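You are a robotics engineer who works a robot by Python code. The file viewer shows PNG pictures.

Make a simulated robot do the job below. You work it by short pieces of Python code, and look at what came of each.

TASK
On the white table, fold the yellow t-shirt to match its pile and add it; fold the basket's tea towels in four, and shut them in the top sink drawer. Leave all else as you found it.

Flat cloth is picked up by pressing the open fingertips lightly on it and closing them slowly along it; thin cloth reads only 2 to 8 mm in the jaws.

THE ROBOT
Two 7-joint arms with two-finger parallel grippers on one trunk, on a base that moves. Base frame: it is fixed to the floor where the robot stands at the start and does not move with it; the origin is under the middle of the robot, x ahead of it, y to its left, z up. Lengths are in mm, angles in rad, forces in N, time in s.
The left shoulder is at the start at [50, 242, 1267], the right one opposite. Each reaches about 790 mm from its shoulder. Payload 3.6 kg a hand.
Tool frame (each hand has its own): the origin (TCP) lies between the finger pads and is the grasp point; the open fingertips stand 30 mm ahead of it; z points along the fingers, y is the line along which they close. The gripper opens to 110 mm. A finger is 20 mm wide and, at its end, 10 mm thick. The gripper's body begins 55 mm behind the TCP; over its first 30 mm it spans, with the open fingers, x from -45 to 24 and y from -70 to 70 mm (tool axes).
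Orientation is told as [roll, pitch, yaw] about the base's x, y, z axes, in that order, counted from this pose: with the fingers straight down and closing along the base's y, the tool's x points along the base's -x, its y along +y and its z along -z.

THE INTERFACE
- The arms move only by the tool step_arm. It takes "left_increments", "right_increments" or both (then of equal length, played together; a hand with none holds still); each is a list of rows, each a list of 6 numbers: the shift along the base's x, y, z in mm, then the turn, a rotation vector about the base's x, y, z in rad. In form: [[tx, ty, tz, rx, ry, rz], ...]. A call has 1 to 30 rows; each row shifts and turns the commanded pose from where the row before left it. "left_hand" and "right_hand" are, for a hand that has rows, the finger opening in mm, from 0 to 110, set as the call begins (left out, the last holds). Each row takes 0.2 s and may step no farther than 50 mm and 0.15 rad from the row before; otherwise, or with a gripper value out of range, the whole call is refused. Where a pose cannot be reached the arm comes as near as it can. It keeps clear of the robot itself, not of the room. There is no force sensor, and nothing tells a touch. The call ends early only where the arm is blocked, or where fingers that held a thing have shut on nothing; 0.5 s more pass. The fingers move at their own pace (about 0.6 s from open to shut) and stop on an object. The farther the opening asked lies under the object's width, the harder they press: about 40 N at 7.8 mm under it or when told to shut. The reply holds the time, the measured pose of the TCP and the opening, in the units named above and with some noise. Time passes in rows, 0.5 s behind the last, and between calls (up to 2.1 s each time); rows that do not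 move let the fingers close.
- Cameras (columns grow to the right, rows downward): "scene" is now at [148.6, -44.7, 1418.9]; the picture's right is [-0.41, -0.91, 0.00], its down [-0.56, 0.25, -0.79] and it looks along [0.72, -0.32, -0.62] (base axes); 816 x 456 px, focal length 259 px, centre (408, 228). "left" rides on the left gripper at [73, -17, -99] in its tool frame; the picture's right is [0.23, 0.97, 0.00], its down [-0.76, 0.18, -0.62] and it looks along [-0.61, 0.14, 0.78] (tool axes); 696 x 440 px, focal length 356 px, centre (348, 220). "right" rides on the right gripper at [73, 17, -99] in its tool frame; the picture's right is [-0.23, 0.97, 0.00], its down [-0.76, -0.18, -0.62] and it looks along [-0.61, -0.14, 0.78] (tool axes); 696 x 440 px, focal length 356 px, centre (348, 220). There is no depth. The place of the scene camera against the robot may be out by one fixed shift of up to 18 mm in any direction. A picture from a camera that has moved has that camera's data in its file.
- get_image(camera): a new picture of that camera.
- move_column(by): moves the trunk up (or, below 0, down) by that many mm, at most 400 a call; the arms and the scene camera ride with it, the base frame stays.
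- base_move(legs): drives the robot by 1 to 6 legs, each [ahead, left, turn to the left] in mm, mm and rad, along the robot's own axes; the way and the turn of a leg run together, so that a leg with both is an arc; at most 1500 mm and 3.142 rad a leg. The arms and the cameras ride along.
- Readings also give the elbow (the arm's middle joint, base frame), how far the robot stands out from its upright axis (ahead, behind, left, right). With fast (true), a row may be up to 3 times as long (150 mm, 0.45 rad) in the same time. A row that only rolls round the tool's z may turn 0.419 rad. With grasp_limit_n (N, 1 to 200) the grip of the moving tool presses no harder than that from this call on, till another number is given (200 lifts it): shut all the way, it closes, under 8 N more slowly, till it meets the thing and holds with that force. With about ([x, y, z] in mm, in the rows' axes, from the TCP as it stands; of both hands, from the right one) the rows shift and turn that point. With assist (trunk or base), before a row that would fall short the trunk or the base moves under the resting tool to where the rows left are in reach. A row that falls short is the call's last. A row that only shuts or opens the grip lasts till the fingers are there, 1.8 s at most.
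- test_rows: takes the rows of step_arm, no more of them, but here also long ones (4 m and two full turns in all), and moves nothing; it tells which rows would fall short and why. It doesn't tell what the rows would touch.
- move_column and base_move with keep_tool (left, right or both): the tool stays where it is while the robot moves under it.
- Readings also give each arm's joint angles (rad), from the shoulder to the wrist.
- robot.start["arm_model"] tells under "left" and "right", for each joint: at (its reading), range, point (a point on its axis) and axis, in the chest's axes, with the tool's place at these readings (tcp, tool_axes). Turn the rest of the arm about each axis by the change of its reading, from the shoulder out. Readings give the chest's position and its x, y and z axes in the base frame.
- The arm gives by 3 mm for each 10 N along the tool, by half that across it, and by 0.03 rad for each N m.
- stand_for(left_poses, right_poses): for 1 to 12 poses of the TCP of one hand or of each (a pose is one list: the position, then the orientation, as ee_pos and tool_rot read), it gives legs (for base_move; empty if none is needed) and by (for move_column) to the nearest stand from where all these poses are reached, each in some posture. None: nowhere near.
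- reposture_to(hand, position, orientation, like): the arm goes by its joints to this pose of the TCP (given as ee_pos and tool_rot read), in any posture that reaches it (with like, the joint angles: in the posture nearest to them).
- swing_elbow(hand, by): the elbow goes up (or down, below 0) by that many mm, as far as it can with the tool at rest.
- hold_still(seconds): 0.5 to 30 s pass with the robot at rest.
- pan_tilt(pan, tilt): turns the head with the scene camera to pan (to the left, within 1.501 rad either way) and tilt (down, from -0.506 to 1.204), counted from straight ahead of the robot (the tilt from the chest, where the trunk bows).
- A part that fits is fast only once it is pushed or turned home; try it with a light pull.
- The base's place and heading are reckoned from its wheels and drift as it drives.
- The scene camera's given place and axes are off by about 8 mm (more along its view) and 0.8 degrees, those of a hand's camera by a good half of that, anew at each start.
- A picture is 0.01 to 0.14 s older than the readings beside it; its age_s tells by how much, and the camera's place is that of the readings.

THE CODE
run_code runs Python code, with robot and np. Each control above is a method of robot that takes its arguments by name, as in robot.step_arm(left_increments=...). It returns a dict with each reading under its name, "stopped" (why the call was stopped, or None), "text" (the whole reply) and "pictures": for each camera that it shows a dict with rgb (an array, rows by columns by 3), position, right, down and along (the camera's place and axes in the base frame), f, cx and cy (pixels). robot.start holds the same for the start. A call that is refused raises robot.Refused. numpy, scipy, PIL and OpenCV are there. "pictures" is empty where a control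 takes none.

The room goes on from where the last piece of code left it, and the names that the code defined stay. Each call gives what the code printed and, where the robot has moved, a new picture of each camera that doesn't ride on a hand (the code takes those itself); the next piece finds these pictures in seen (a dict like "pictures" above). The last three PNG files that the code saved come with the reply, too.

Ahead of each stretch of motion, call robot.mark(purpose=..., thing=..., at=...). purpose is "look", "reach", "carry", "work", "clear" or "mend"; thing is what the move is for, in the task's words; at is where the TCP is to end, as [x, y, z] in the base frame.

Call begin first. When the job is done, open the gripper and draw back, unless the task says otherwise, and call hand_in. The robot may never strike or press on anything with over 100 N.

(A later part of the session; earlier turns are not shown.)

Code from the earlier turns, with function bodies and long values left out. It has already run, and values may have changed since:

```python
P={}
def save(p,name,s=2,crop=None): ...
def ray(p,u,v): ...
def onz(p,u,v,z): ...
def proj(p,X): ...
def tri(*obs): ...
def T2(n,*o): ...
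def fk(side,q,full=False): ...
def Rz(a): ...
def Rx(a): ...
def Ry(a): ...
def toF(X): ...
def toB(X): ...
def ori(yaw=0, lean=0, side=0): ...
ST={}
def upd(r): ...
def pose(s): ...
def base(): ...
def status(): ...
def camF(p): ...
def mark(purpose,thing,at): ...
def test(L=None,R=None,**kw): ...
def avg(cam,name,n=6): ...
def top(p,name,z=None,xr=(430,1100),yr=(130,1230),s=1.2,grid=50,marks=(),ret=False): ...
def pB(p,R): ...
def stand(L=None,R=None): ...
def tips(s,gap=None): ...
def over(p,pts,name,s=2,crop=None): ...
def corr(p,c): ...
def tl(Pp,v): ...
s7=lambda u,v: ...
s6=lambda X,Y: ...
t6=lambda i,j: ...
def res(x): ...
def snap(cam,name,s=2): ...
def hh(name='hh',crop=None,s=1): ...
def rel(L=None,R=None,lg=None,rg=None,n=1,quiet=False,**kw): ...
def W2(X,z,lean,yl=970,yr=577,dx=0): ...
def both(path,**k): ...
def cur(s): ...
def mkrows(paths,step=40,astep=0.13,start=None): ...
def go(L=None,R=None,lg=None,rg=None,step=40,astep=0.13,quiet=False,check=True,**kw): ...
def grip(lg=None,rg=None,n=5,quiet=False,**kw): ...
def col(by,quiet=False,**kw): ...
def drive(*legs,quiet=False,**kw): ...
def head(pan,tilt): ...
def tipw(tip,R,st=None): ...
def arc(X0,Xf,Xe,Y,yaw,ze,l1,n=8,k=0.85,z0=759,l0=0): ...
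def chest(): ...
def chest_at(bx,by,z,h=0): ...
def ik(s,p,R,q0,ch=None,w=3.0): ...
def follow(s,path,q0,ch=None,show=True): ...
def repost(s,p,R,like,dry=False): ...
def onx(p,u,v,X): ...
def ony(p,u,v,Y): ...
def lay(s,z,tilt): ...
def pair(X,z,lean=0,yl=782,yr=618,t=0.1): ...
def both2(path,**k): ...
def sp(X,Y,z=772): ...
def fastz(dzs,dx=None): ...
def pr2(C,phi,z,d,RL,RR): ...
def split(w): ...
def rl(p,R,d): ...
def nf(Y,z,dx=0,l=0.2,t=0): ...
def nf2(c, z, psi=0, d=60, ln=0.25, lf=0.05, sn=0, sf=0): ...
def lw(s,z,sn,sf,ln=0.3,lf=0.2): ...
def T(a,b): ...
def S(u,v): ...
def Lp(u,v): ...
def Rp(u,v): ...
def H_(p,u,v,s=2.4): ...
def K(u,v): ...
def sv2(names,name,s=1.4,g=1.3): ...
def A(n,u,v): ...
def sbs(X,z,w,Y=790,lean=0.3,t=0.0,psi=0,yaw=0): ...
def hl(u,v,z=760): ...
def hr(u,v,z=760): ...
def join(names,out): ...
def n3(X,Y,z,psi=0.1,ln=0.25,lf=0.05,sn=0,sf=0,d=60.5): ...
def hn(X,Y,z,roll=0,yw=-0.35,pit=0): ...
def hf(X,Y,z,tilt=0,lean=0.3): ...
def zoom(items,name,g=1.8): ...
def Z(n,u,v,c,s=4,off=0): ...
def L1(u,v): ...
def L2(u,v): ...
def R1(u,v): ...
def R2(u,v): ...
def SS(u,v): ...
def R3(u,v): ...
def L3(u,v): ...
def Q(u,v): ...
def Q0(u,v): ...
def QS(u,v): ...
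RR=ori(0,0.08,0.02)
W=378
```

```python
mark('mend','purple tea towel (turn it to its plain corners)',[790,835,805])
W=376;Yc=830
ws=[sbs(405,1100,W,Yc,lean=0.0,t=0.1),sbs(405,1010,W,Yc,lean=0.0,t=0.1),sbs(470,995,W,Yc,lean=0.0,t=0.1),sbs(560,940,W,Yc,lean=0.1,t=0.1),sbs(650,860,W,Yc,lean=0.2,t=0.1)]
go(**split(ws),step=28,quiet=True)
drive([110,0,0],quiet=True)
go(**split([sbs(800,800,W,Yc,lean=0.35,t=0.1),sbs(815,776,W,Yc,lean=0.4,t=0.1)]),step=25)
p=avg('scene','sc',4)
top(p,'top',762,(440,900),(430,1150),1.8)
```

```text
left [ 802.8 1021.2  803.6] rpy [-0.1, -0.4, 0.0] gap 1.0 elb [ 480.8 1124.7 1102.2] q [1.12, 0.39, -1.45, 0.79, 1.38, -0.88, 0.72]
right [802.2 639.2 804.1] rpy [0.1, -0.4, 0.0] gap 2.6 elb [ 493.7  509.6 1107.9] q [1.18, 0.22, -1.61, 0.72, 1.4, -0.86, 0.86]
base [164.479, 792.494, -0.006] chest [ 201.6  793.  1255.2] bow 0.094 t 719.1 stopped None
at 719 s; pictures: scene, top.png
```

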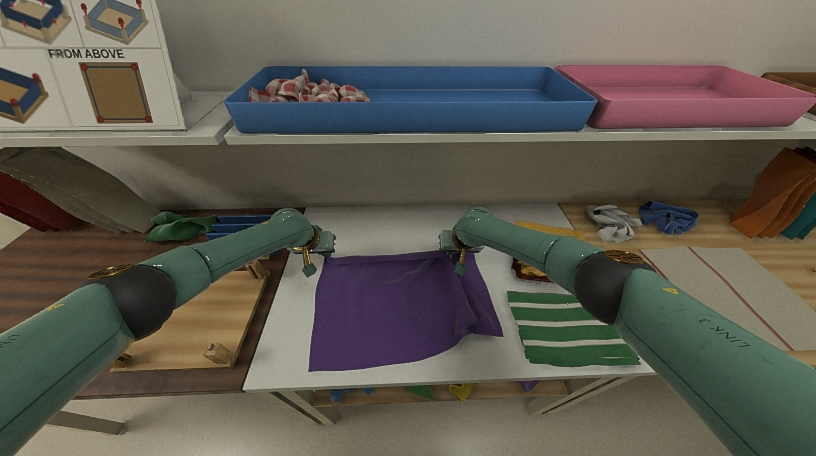

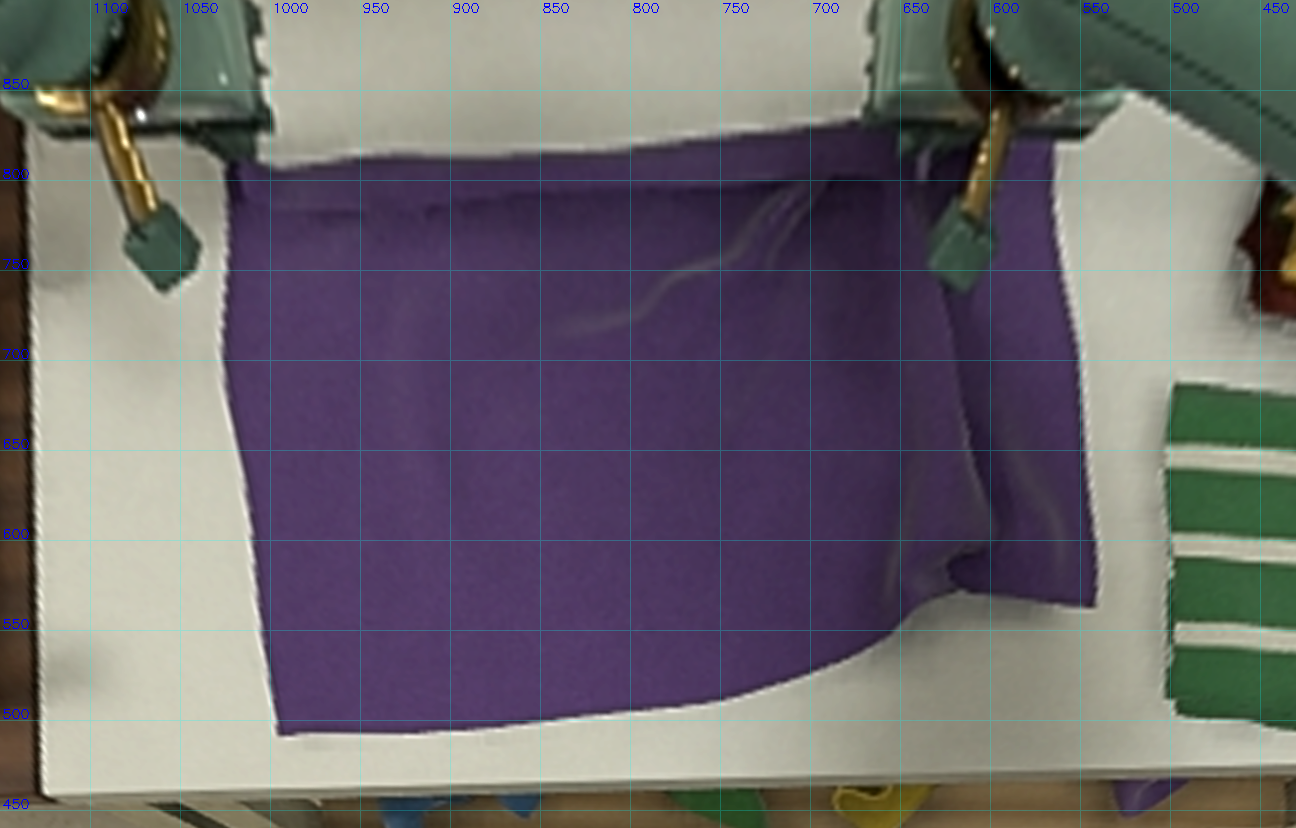

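```python
grip(46,46,n=2,quiet=True,grasp_limit_n=200)
mark('reach','purple tea towel (its two plain corners)',[540,770,786])
RL=ori(0,0.12,0)
go([tipw([808,1020,815],ori(0,0.4,-0.1)),tipw([650,990,835],ori(0,0.25,-0.05)),tipw([508,964,792],RL)],[tipw([808,640,820],ori(0,0.4,0.1)),tipw([690,600,840],ori(0,0.25,0.05)),tipw([580,574,792],RL)],step=42,quiet=True)
hh(s=1.3)
p=avg('scene','sc',3)
top(p,'top',762,(440,900),(430,1150),1.8)
```

```text
at 723 s; pictures: scene, hh.png, top.png
```

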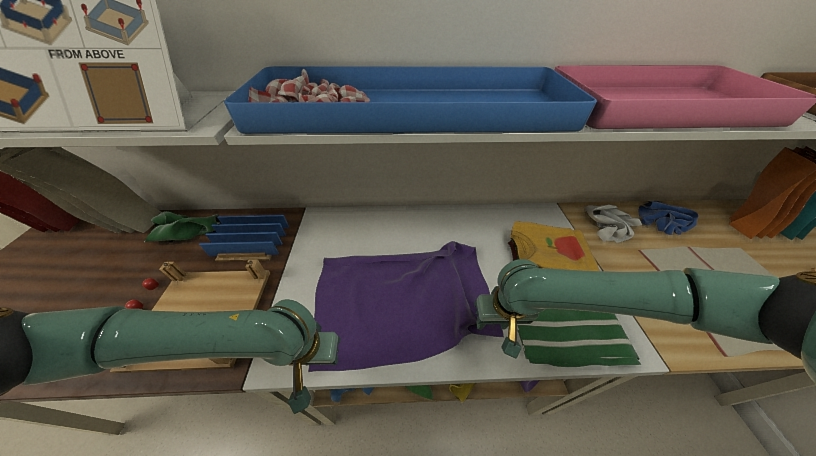

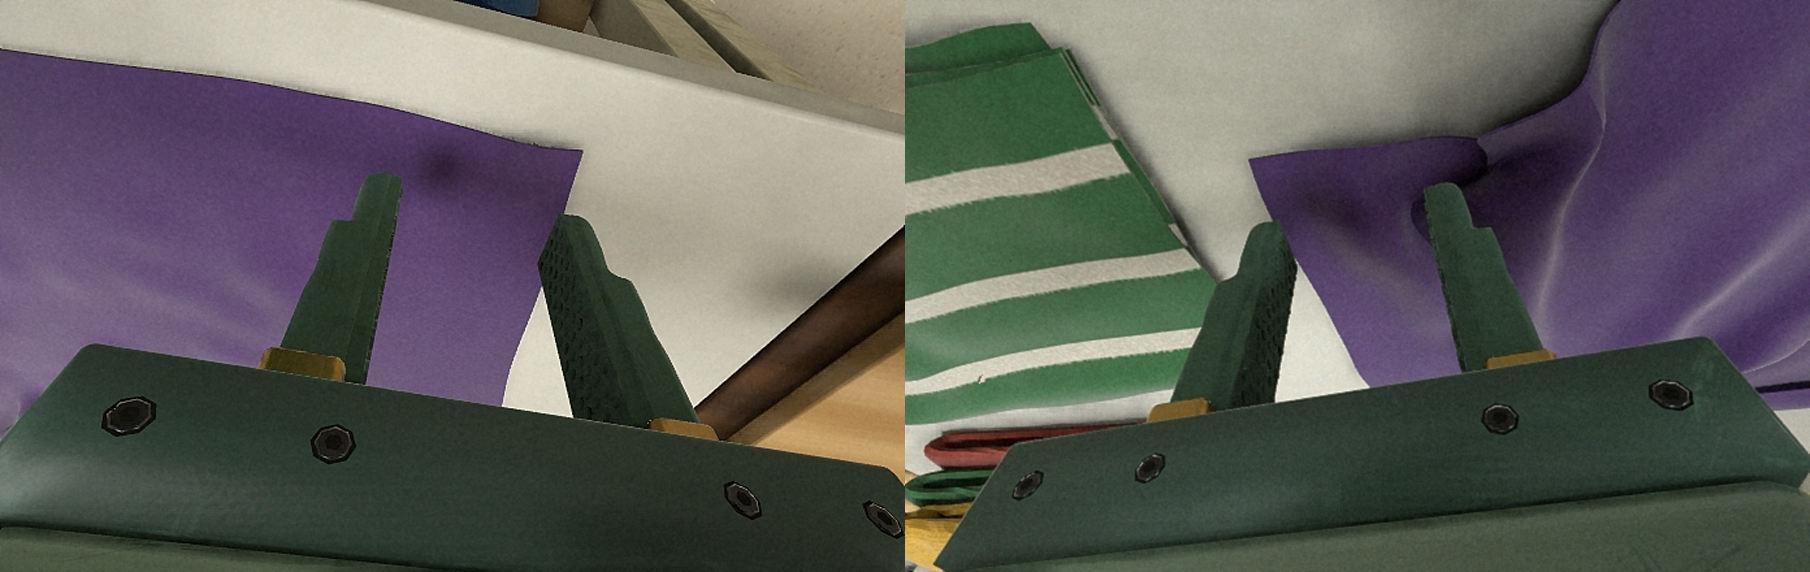

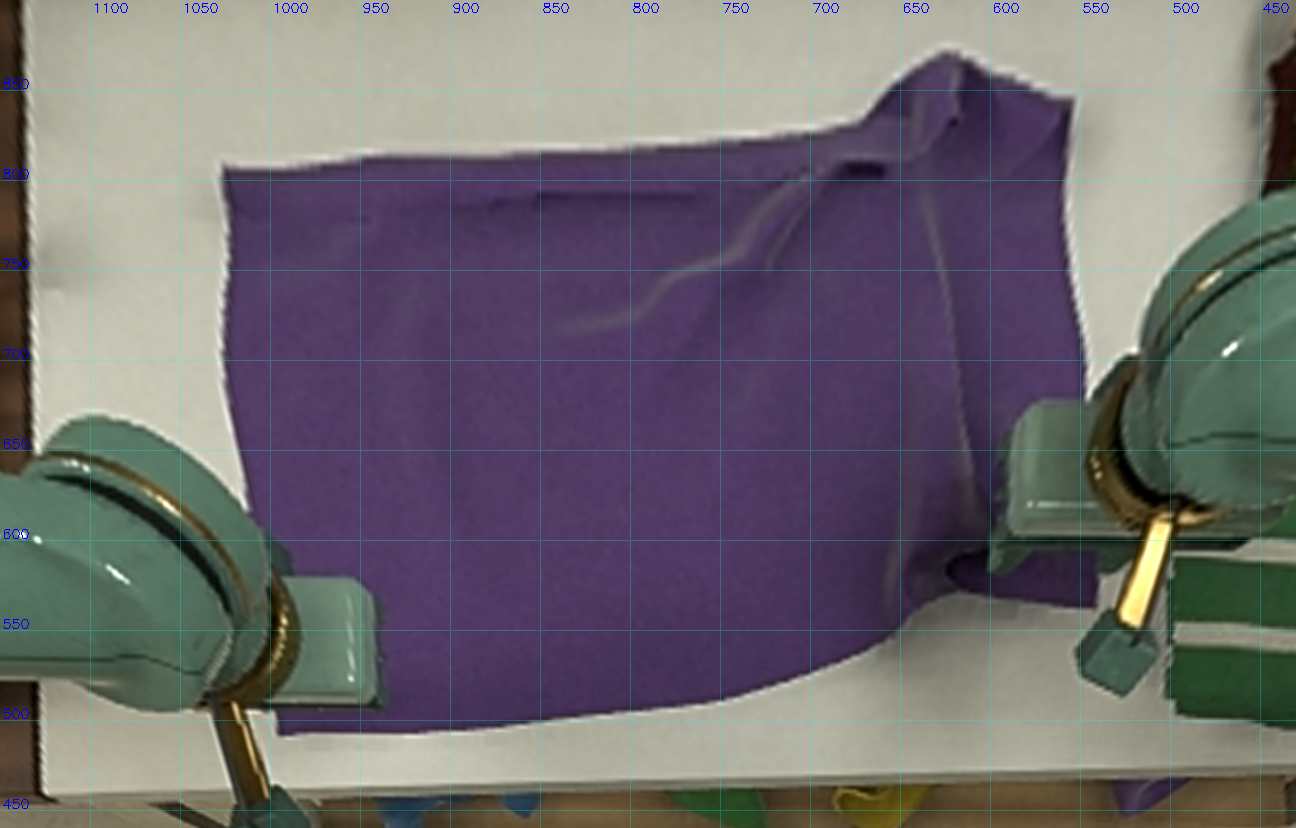

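```python
print(status())
p=snap('scene','sc',1.5)
hh('hh')
```

```text
left [502.7 963.8 822.8] rpy [-0.0, -0.12, -0.0] gap 46.1 elb [ 418.1 1230.7 1107. ] q [1.03, 0.77, -1.72, 2.06, 1.2, -1.52, 1.91]
right [575.5 574.5 821.8] rpy [-0.0, -0.12, 0.0] gap 45.6 elb [ 432.7  349.1 1148. ] q [1.24, 0.79, -1.84, 1.83, 1.32, -1.28, 1.6]
base [164.479, 792.494, -0.006] chest [ 201.2  793.1 1255.6] bow 0.093 t 722.8 stopped None
None
at 723 s; pictures: sc.png, hh.png
```

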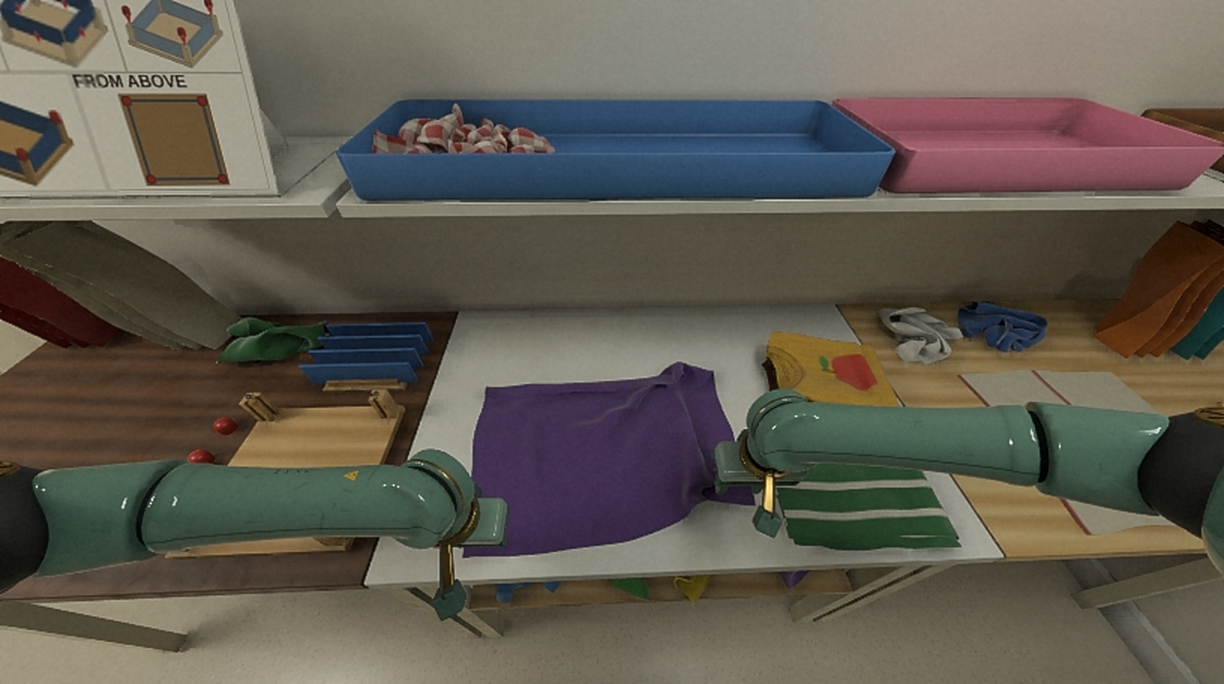

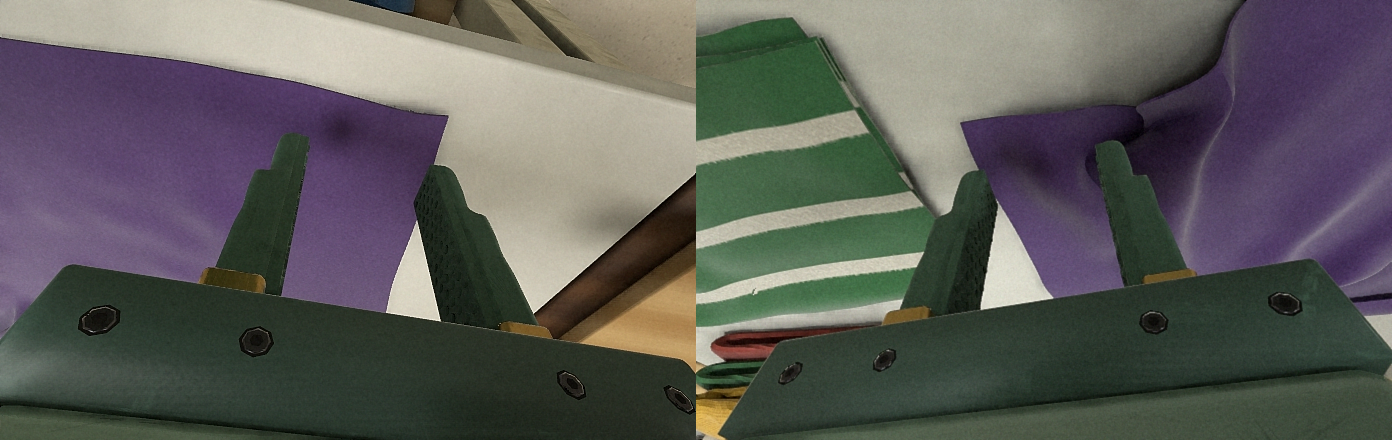

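```python
mark('reach','purple tea towel',[505,964,785])
RL=ori(0,0.12,0)
go(L=[tipw([508,964,755],RL,20)],R=[tipw([579,574,755],RL,20)])
grip(0,0,n=4,grasp_limit_n=35)
hh('hh')
```

```text
left [503.4 963.8 789.6] rpy [0.0, -0.12, -0.0] gap 46.1 elb [ 414.  1220.8 1090.9] q [0.97, 0.73, -1.73, 1.95, 1.12, -1.45, 1.85]
right [574.9 574.7 789.1] rpy [-0.0, -0.12, 0.01] gap 45.6 elb [ 432.7  359.  1129.1] q [1.17, 0.74, -1.84, 1.73, 1.25, -1.2, 1.56]
base [164.479, 792.494, -0.006] chest [ 199.3  793.1 1256.1] bow 0.091 t 723.5 stopped None
left [503.3 963.3 789.6] rpy [0.0, -0.12, 0.0] gap 2.4 elb [ 413.1 1221.  1089.9] q [0.97, 0.74, -1.72, 1.95, 1.11, -1.45, 1.86]
right [574.8 574.5 789.1] rpy [0.0, -0.13, -0.0] gap 2.6 elb [ 431.8  358.  1129.1] q [1.16, 0.75, -1.84, 1.74, 1.25, -1.2, 1.57]
base [164.479, 792.494, -0.006] chest [ 199.8  792.9 1255.7] bow 0.092 t 725.9 stopped None
at 726 s; pictures: scene, hh.png
```

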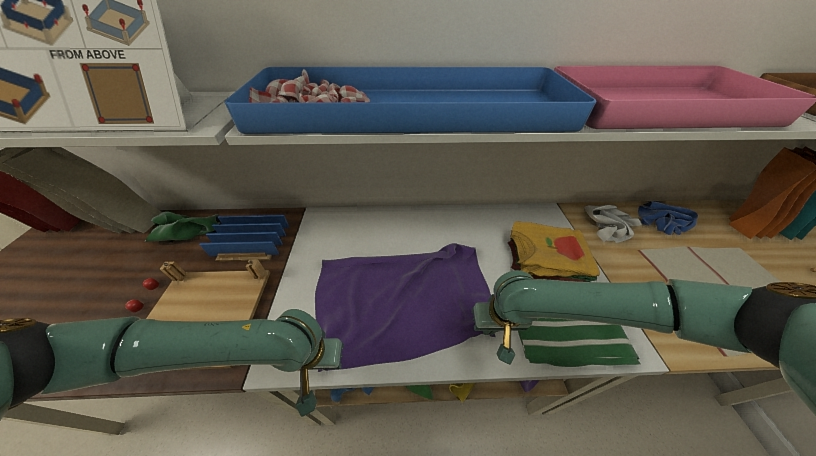

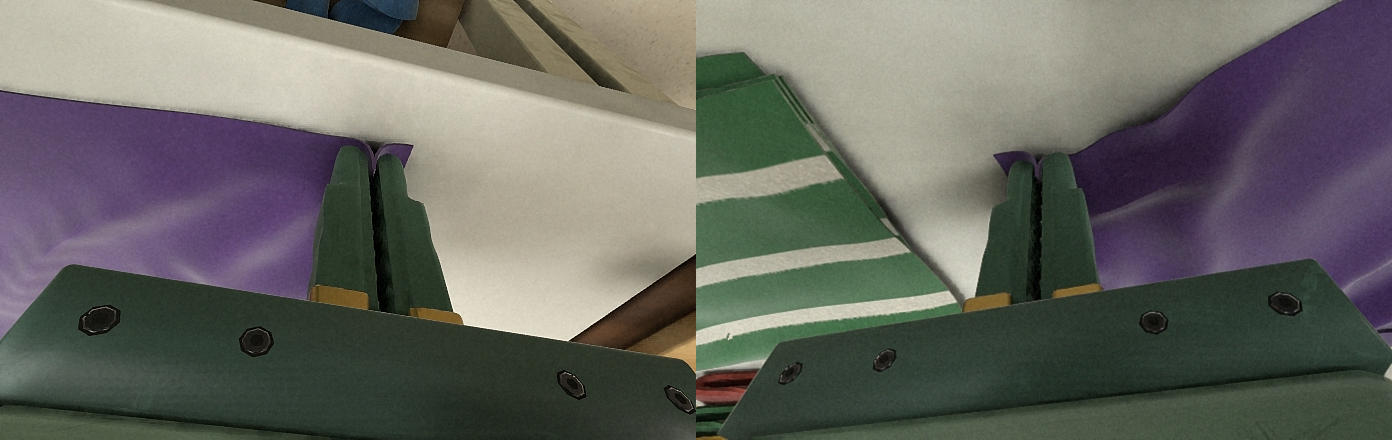

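```python
mark('work','purple tea towel',[500,980,1150])
Yc=778
w=[sbs(545,800,398,Y=771,lean=0.14,psi=0.14),sbs(560,940,402,Y=775,lean=0.22,psi=0.05),sbs(560,1060,406,Y=Yc,lean=0.3),sbs(545,1125,408,Y=Yc,lean=0.3)]
print(test(**split(w)))
go(**split(w))
snap('scene','sc',1.5); hh('hh')
```

```text
every row is in reach
left [ 534.7  982.3 1154.1] rpy [-0.01, -0.3, -0.0] gap 2.4 elb [ 427.2 1266.8 1302. ] q [1.88, 0.93, -1.47, 2.4, 2.22, -1.99, 2.13]
right [ 534.5  574.1 1154. ] rpy [0.0, -0.3, -0.0] gap 2.6 elb [ 392.   298.1 1319. ] q [2.02, 1.03, -1.63, 2.4, 2.18, -1.87, 1.96]
base [164.479, 792.494, -0.006] chest [ 200.8  793.2 1256. ] bow 0.093 t 728.8 stopped None
at 731 s; pictures: scene, sc.png, hh.png
```

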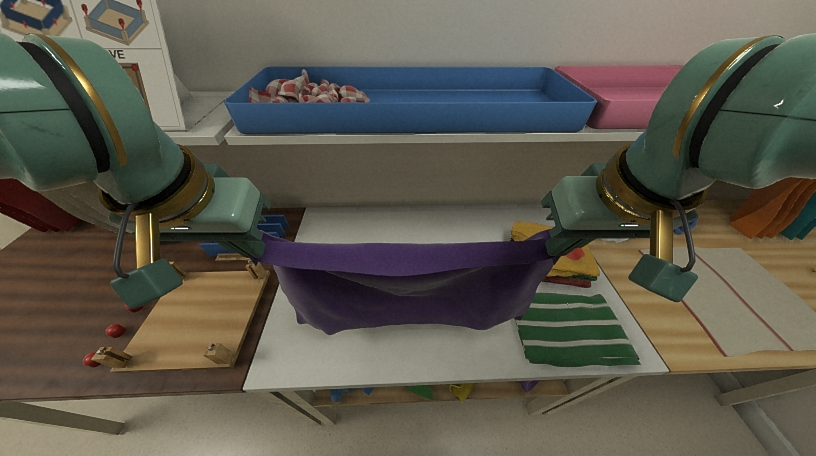

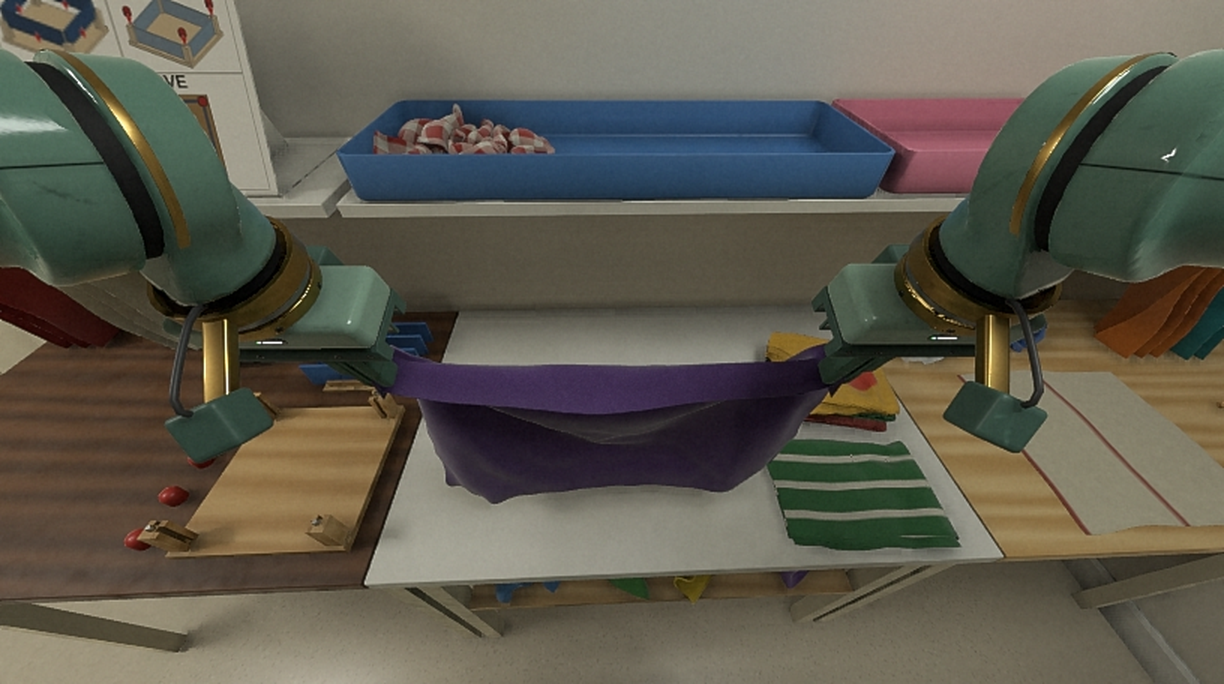

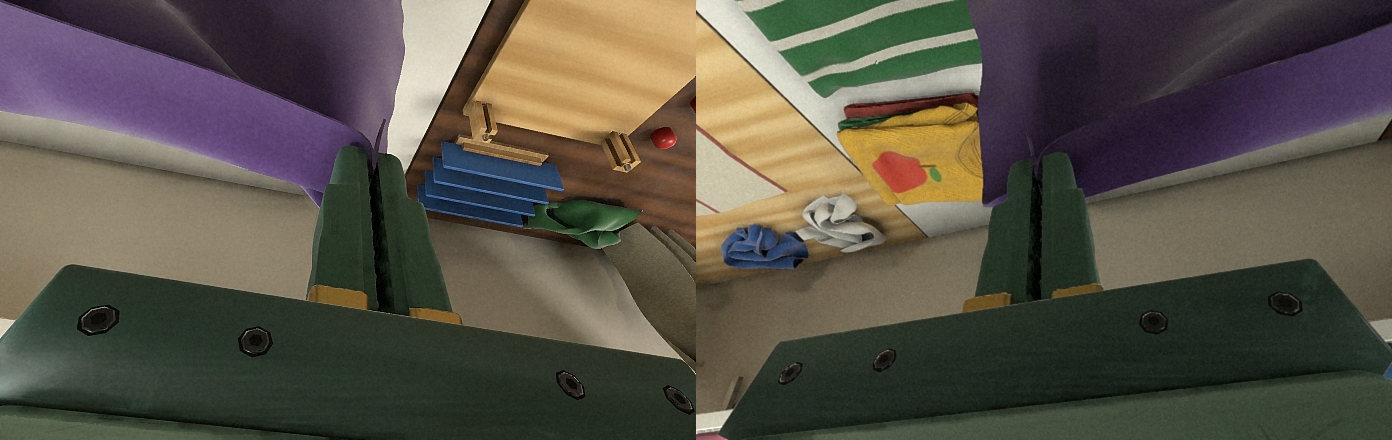

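```python
mark('work','purple tea towel',[396,985,1060])
W=414
drive([-106,-14,0])
w=[sbs(405,1110,W,Y=Yc),sbs(405,1030,W,Y=Yc)]
print(test(**split(w)))
go(**split(w))
p=avg('scene','sc',3); save(p,'sc',1.5); hh('hh')
```

```text
left [ 430.5  968.5 1153.2] rpy [0.0, -0.3, -0.0] gap 2.4 elb [ 321.2 1251.  1302.8] q [1.88, 0.92, -1.47, 2.4, 2.22, -2.0, 2.13]
right [ 430.1  560.9 1152.9] rpy [-0.0, -0.3, 0.0] gap 2.6 elb [ 284.9  284.7 1318. ] q [2.02, 1.03, -1.63, 2.4, 2.18, -1.87, 1.96]
base [60.258, 778.718, -0.005] chest [  96.3  779.7 1255.8] bow 0.095 t 733.0 stopped None
left hand would fall short: row 1, 2 (row 1: joint 4 at its end (1 is at the shoulder); short by 8.0 mm and 0.0 rad; the last pose is in reach with the trunk moved by 50.0 mm; with assist the robot looks for a place from which the rows are in reach)
right hand would fall short: row 1, 2 (row 1: joint 4 at its end (1 is at the shoulder); short by 6.0 mm and 0.0 rad; the last pose is in reach with the trunk moved by 50.0 mm; with assist the robot looks for a place from which the rows are in reach)
Traceback (most recent call last):
  File "code185", line 6, in <module>
    go(**split(w))
    ~~^^^^^^^^^^^^
  File "code22", line 24, in go
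    if 'every row is in reach' not in t: raise RuntimeError(t)
                                         ^^^^^^^^^^^^^^^^^^^^^
RuntimeError: left hand would fall short: row 1, 2 (row 1: joint 4 at its end (1 is at the shoulder); short by 8.0 mm and 0.0 rad; the last pose is in reach with the trunk moved by 50.0 mm; with assist the robot looks for a place from which the rows are in reach)
right hand would fall short: row 1, 2 (row 1: joint 4 at its end (1 is at the shoulder); short by 6.0 mm and 0.0 rad; the last pose is in reach with the trunk moved by 50.0 mm; with assist the robot looks for a place from which the rows are in reach)
at 734 s; pictures: scene
```

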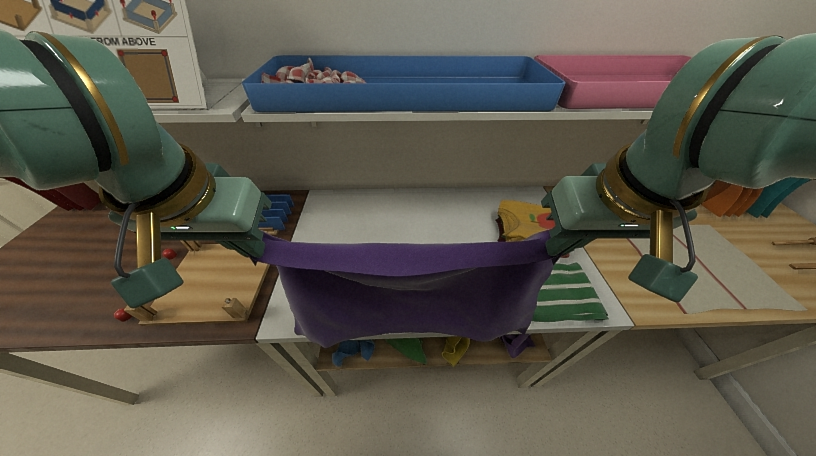

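```python
for ln in (0.3,0.22,0.15,0.1):
    w=[sbs(405,1112,W,Y=772,lean=ln),sbs(405,1030,W,Y=775,lean=ln)]
    print(ln,test(**split(w))[:200])
p=avg('scene','sc',4); zoom([('sc',(230,210,600,380),3.5)],'z')
```

```text
0.3 left hand would fall short: row 1, 2 (row 1: joint 4 at its end (1 is at the shoulder); short by 6.0 mm and 0.0 rad; the last pose is in reach with the trunk moved by 50.0 mm; with assist the robot lo
0.22 every row is in reach
0.15 every row is in reach
0.1 every row is in reach
at 738 s; pictures: scene, z.png
```

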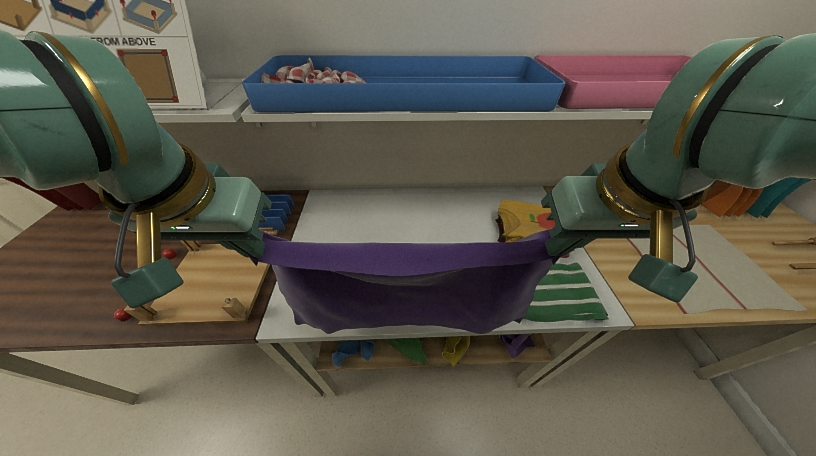

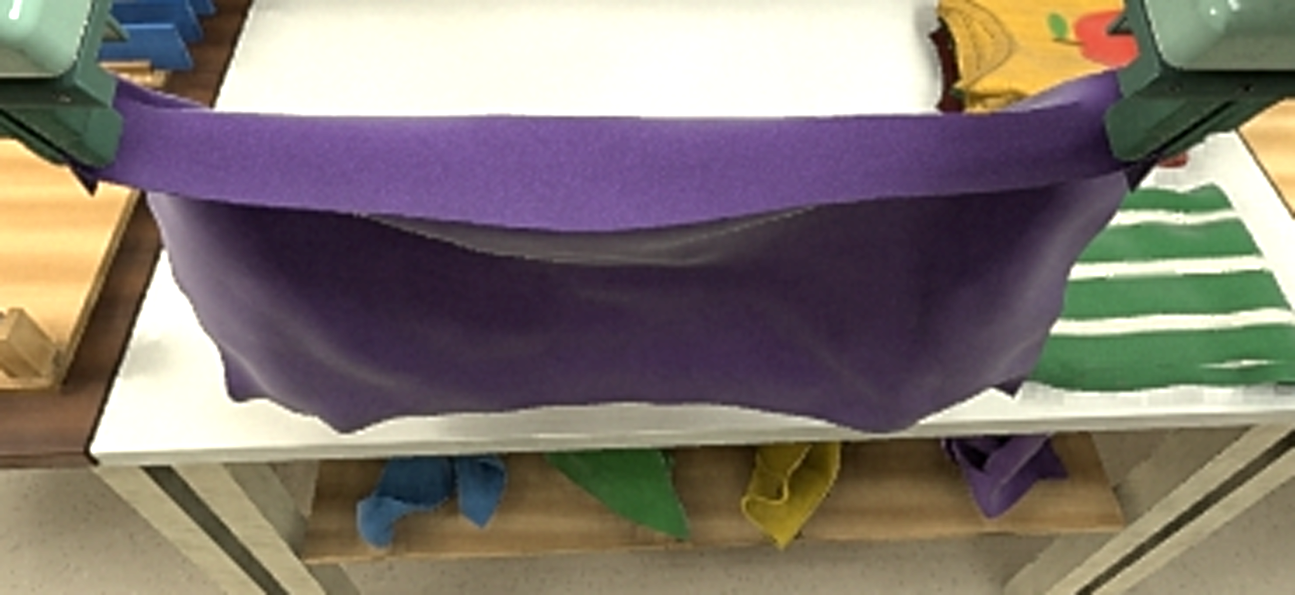

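```python
Yc=775
w=[sbs(402,1112,W,Y=772,lean=0.2),sbs(402,1030,W,Y=Yc,lean=0.25)]
go(**split(w),step=30)
p=avg('scene','sc',2); zoom([('sc',(210,230,620,420),3.2)],'z')
```

```text
Traceback (most recent call last):
  File "code187", line 3, in <module>
    go(**split(w),step=30)
    ~~^^^^^^^^^^^^^^^^^^^^
  File "code22", line 24, in go
    if 'every row is in reach' not in t: raise RuntimeError(t)
                                         ^^^^^^^^^^^^^^^^^^^^^
RuntimeError: left hand would fall short: row 2 (row 2: joint 4 at its end (1 is at the shoulder); short by 41.0 mm and 0.035 rad; the last pose is in reach with the trunk moved by 50.0 mm; with assist the robot looks for a place from which the rows are in reach)
right hand would fall short: row 2 (row 2: joint 4 at its end (1 is at the shoulder); short by 39.0 mm and 0.035 rad; the last pose is in reach with the trunk moved by 50.0 mm; with assist the robot looks for a place from which the rows are in reach)
at 738 s; pictures: scene
```

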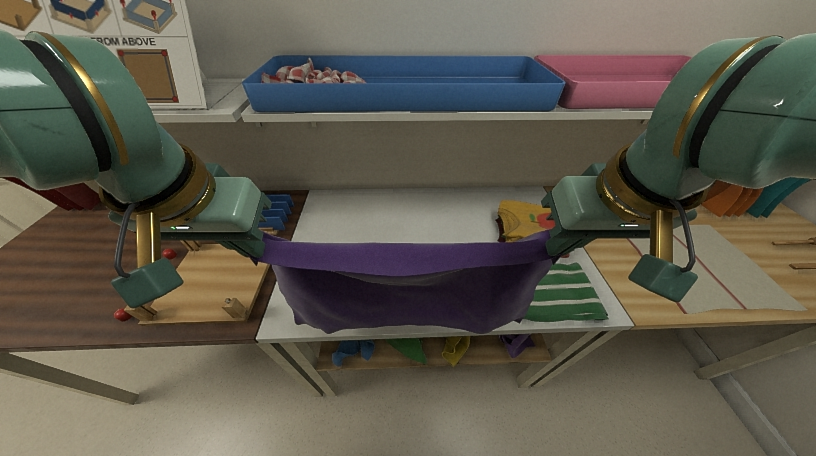

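```python
for X,l1,l2 in ((405,0.2,0.2),(405,0.2,0.15),(402,0.15,0.15),(402,0.12,0.1),(408,0.22,0.22)):
    w=[sbs(X,1112,W,Y=772,lean=l1),sbs(X,1030,W,Y=775,lean=l2)]
    print(X,l1,l2,test(**split(w))[:160])
```

```text
405 0.2 0.2 every row is in reach
405 0.2 0.15 every row is in reach
402 0.15 0.15 every row is in reach
402 0.12 0.1 every row is in reach
408 0.22 0.22 every row is in reach
at 738 s; pictures: scene
```

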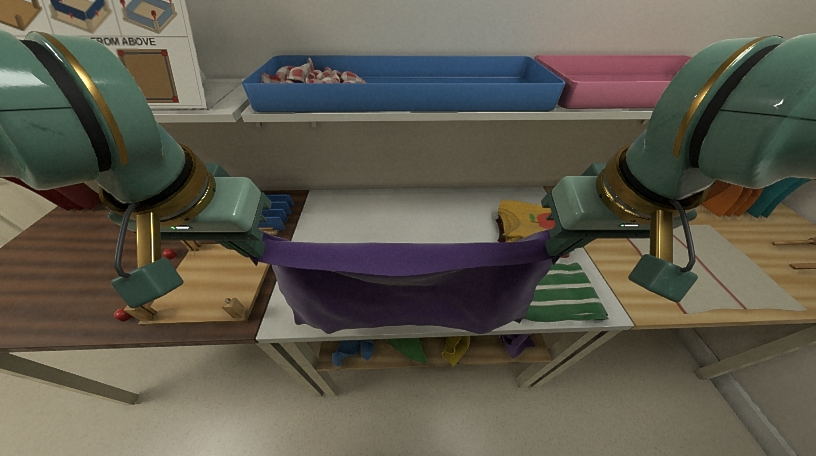

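```python
w=[sbs(402,1112,W,Y=772,lean=0.15),sbs(402,1030,W,Y=775,lean=0.15)]
go(**split(w),step=30)
p=avg('scene','sc',2); zoom([('sc',(210,230,620,420),3.2)],'z')
```

```text
left [ 394.7  981.4 1060.8] rpy [0.0, -0.15, -0.0] gap 2.4 elb [ 310.6 1265.2 1251. ] q [1.64, 1.0, -1.57, 2.47, 2.0, -1.89, 2.09]
right [ 395.5  567.4 1060.7] rpy [0.0, -0.15, 0.0] gap 2.6 elb [ 297.7  285.9 1275. ] q [1.8, 1.02, -1.74, 2.46, 1.96, -1.75, 1.99]
base [60.457, 778.739, -0.005] chest [  94.   779.6 1256. ] bow 0.093 t 739.9 stopped None
at 741 s; pictures: scene, z.png
```

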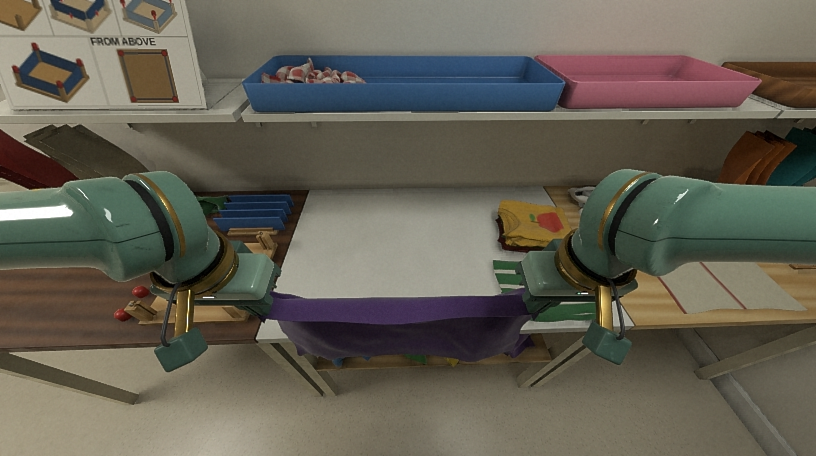

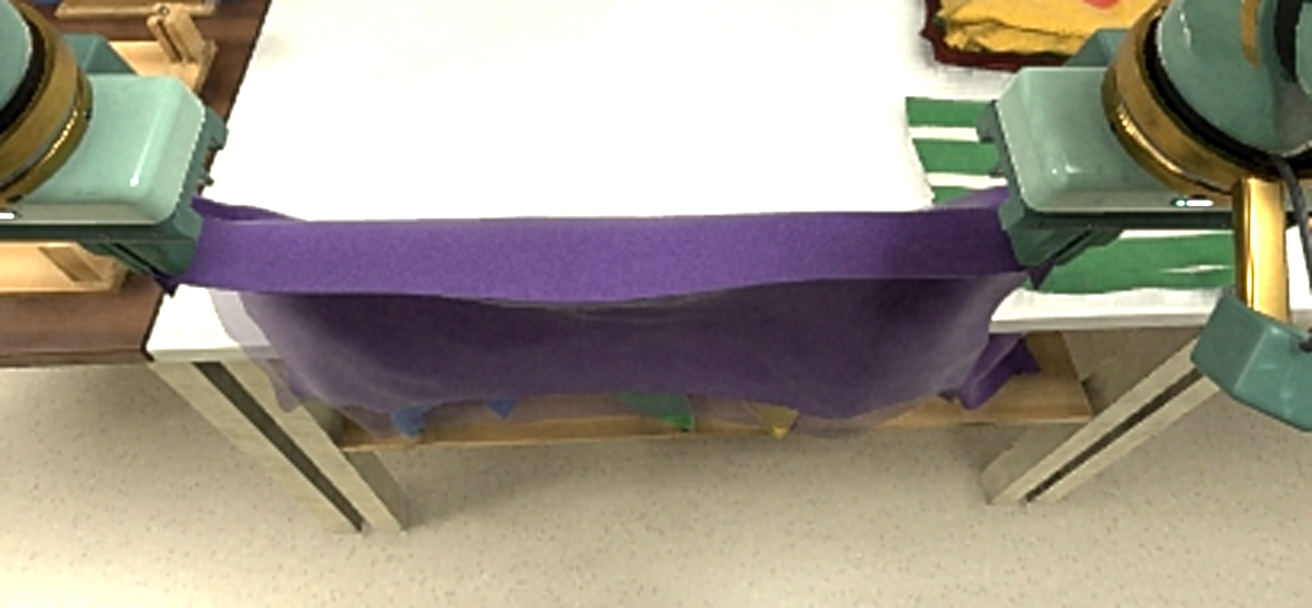

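```python
mark('work','purple tea towel',[615,982,950])
Yc=775
w=[sbs(470,1015,W,Y=Yc,lean=0.22),sbs(545,975,W,Y=Yc),sbs(610,922,W,Y=Yc),sbs(625,920,W,Y=Yc)]
go(**split(w),step=30)
p=avg('scene','sc',3); top(p,'t',758,xr=(400,760),yr=(450,1100),s=2); hh('hh')
```

```text
left [613.2 981.8 949.9] rpy [-0.0, -0.3, -0.0] gap 2.4 elb [ 362.6 1194.3 1172. ] q [1.33, 0.68, -1.48, 1.6, 1.5, -1.52, 1.43]
right [613.7 568.  949.4] rpy [-0.0, -0.3, 0.0] gap 2.6 elb [ 364.9  361.8 1196.9] q [1.45, 0.68, -1.66, 1.59, 1.54, -1.4, 1.4]
base [60.357, 778.729, -0.005] chest [  93.9  779.5 1256. ] bow 0.093 t 744.6 stopped None
at 745 s; pictures: scene, t.png, hh.png
```

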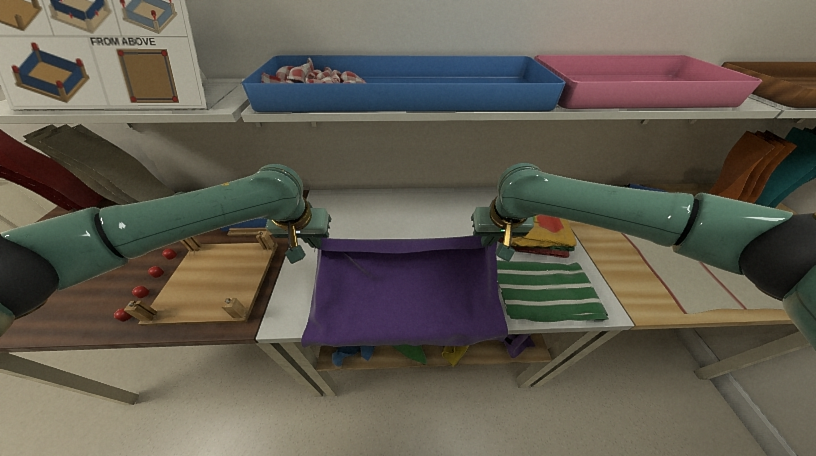

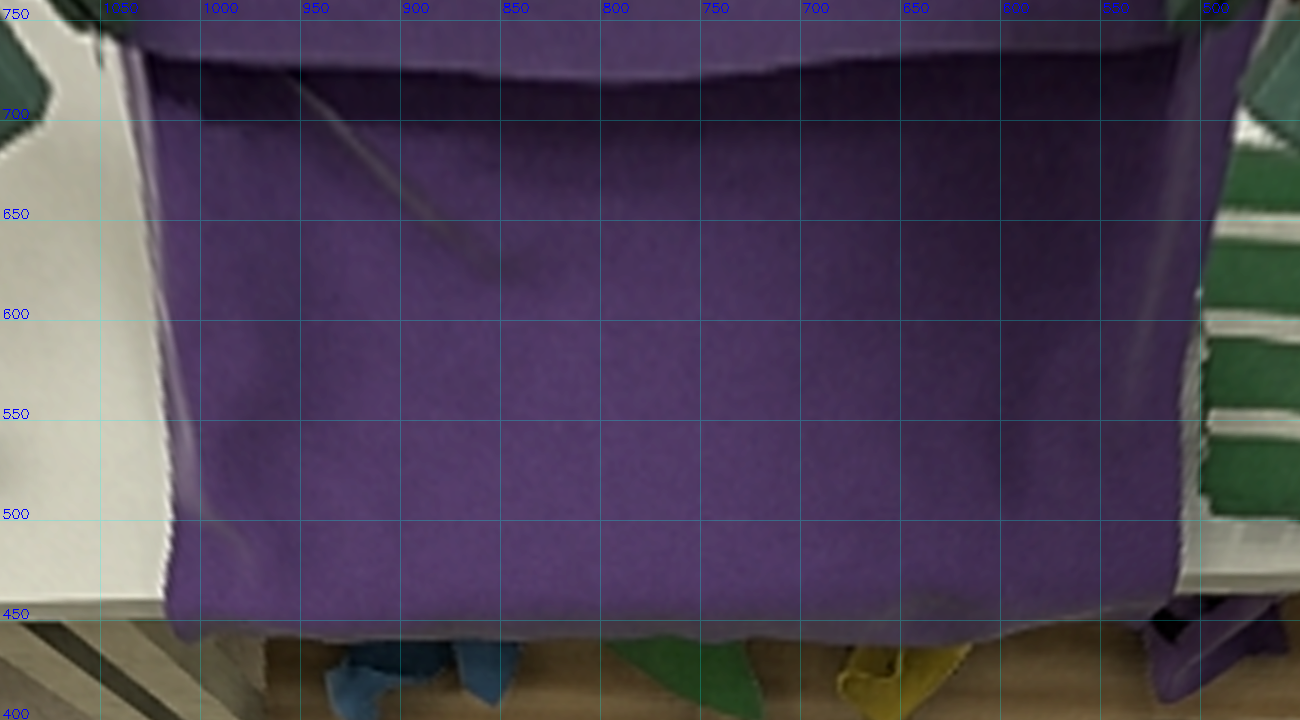

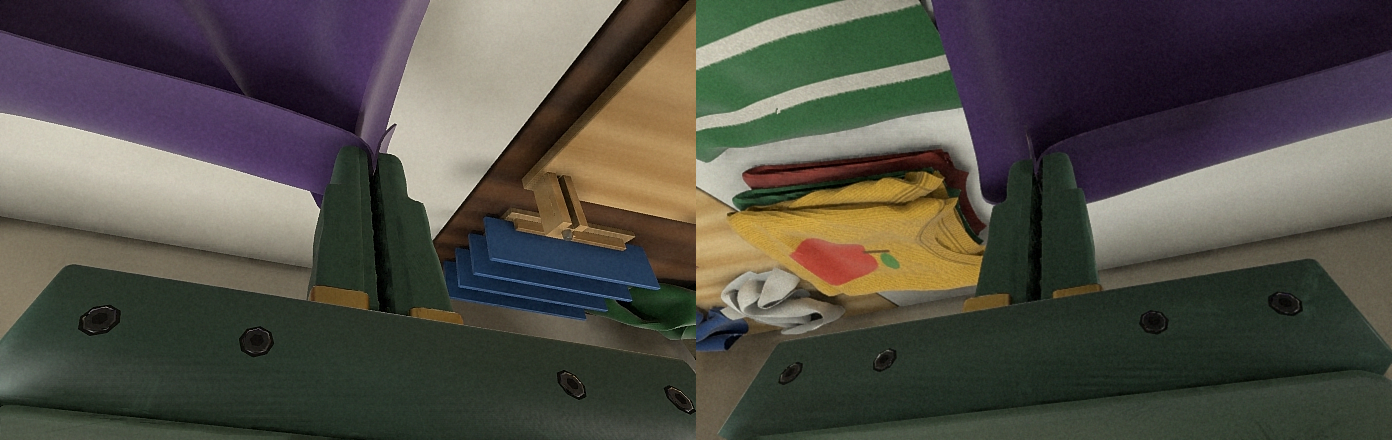

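```python
w=[sbs(643,918,W,Y=770)]
go(**split(w),step=20)
p=avg('scene','sc',4); top(p,'t',758,xr=(400,760),yr=(450,1100),s=2); print(p['position'])
```

```text
left [630.7 977.1 948.2] rpy [-0.0, -0.3, 0.0] gap 2.4 elb [ 371.2 1180.2 1170.1] q [1.33, 0.63, -1.48, 1.51, 1.5, -1.5, 1.38]
right [631.2 563.2 948. ] rpy [-0.0, -0.3, 0.0] gap 2.6 elb [ 369.4  369.2 1194.9] q [1.44, 0.65, -1.64, 1.5, 1.55, -1.38, 1.33]
base [60.357, 778.729, -0.005] chest [  93.4  779.7 1255.8] bow 0.093 t 746.1 stopped None
[ 213.2  768.7 1398.3]
at 747 s; pictures: scene, t.png
```

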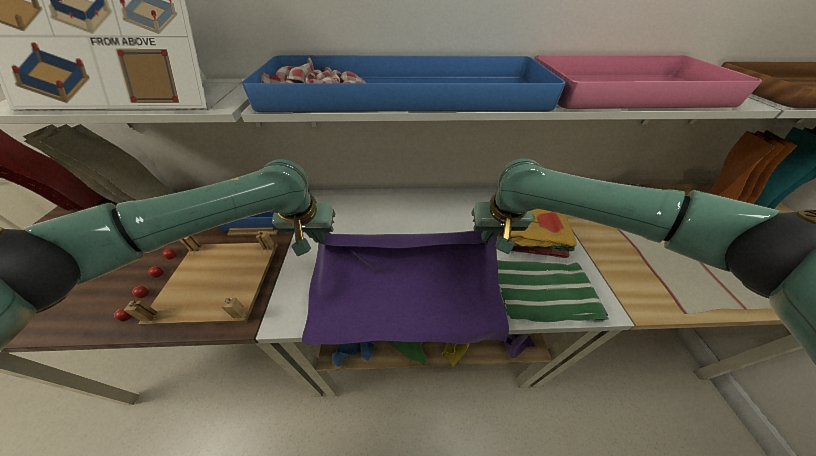

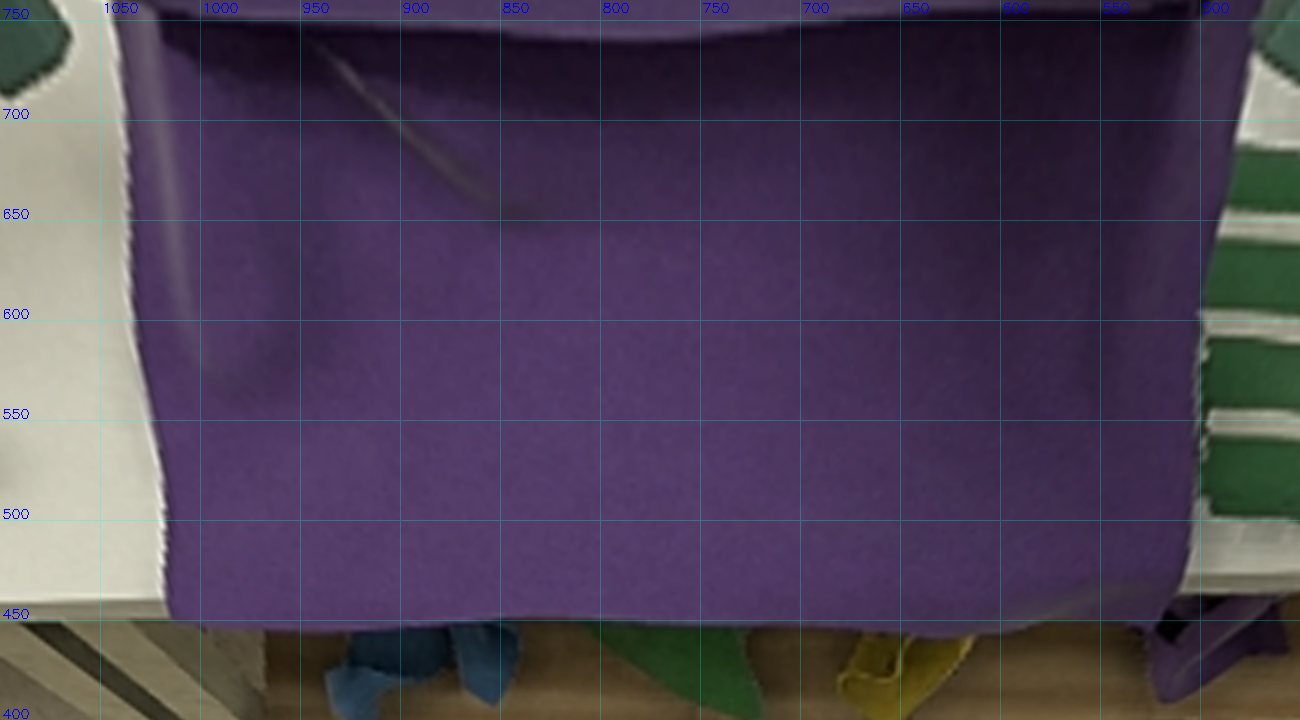

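```python
p=avg('scene','sc',8); zoom([('sc',(290,315,350,365),10),('sc',(465,315,535,365),10)],'z',2.5)
```

```text
at 747 s; pictures: z.png
```

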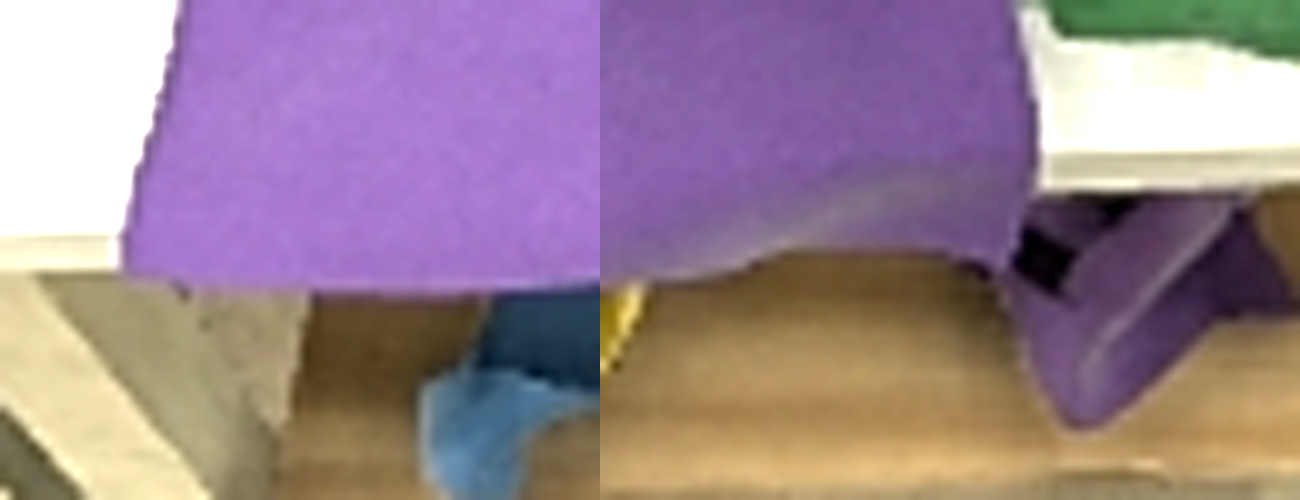

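```python
p=P['sc']
for Y in (505,510,515): print('R',ony(p,505.2,342.5,Y), )
print('R rim',onz(p,509,330.5,758))
for Y in (1014,1018,1022): print('L',ony(p,302.3,342.5,Y))
print('L rim',onz(p,302.3,338.7,758))
zoom([('sc',(290,315,535,365),6)],'z',2.5)
hh('hh',s=1)
```

```text
R [463.2 505.  703.2]
R [458.4 510.  716.4]
R [453.7 515.  729.6]
R rim [472.4 508.2 758. ]
L [ 449.6 1014.   758.3]
L [ 453.5 1018.   747.9]
L [ 457.3 1022.   737.4]
L rim [ 458.7 1016.5  758. ]
at 747 s; pictures: z.png, hh.png
```

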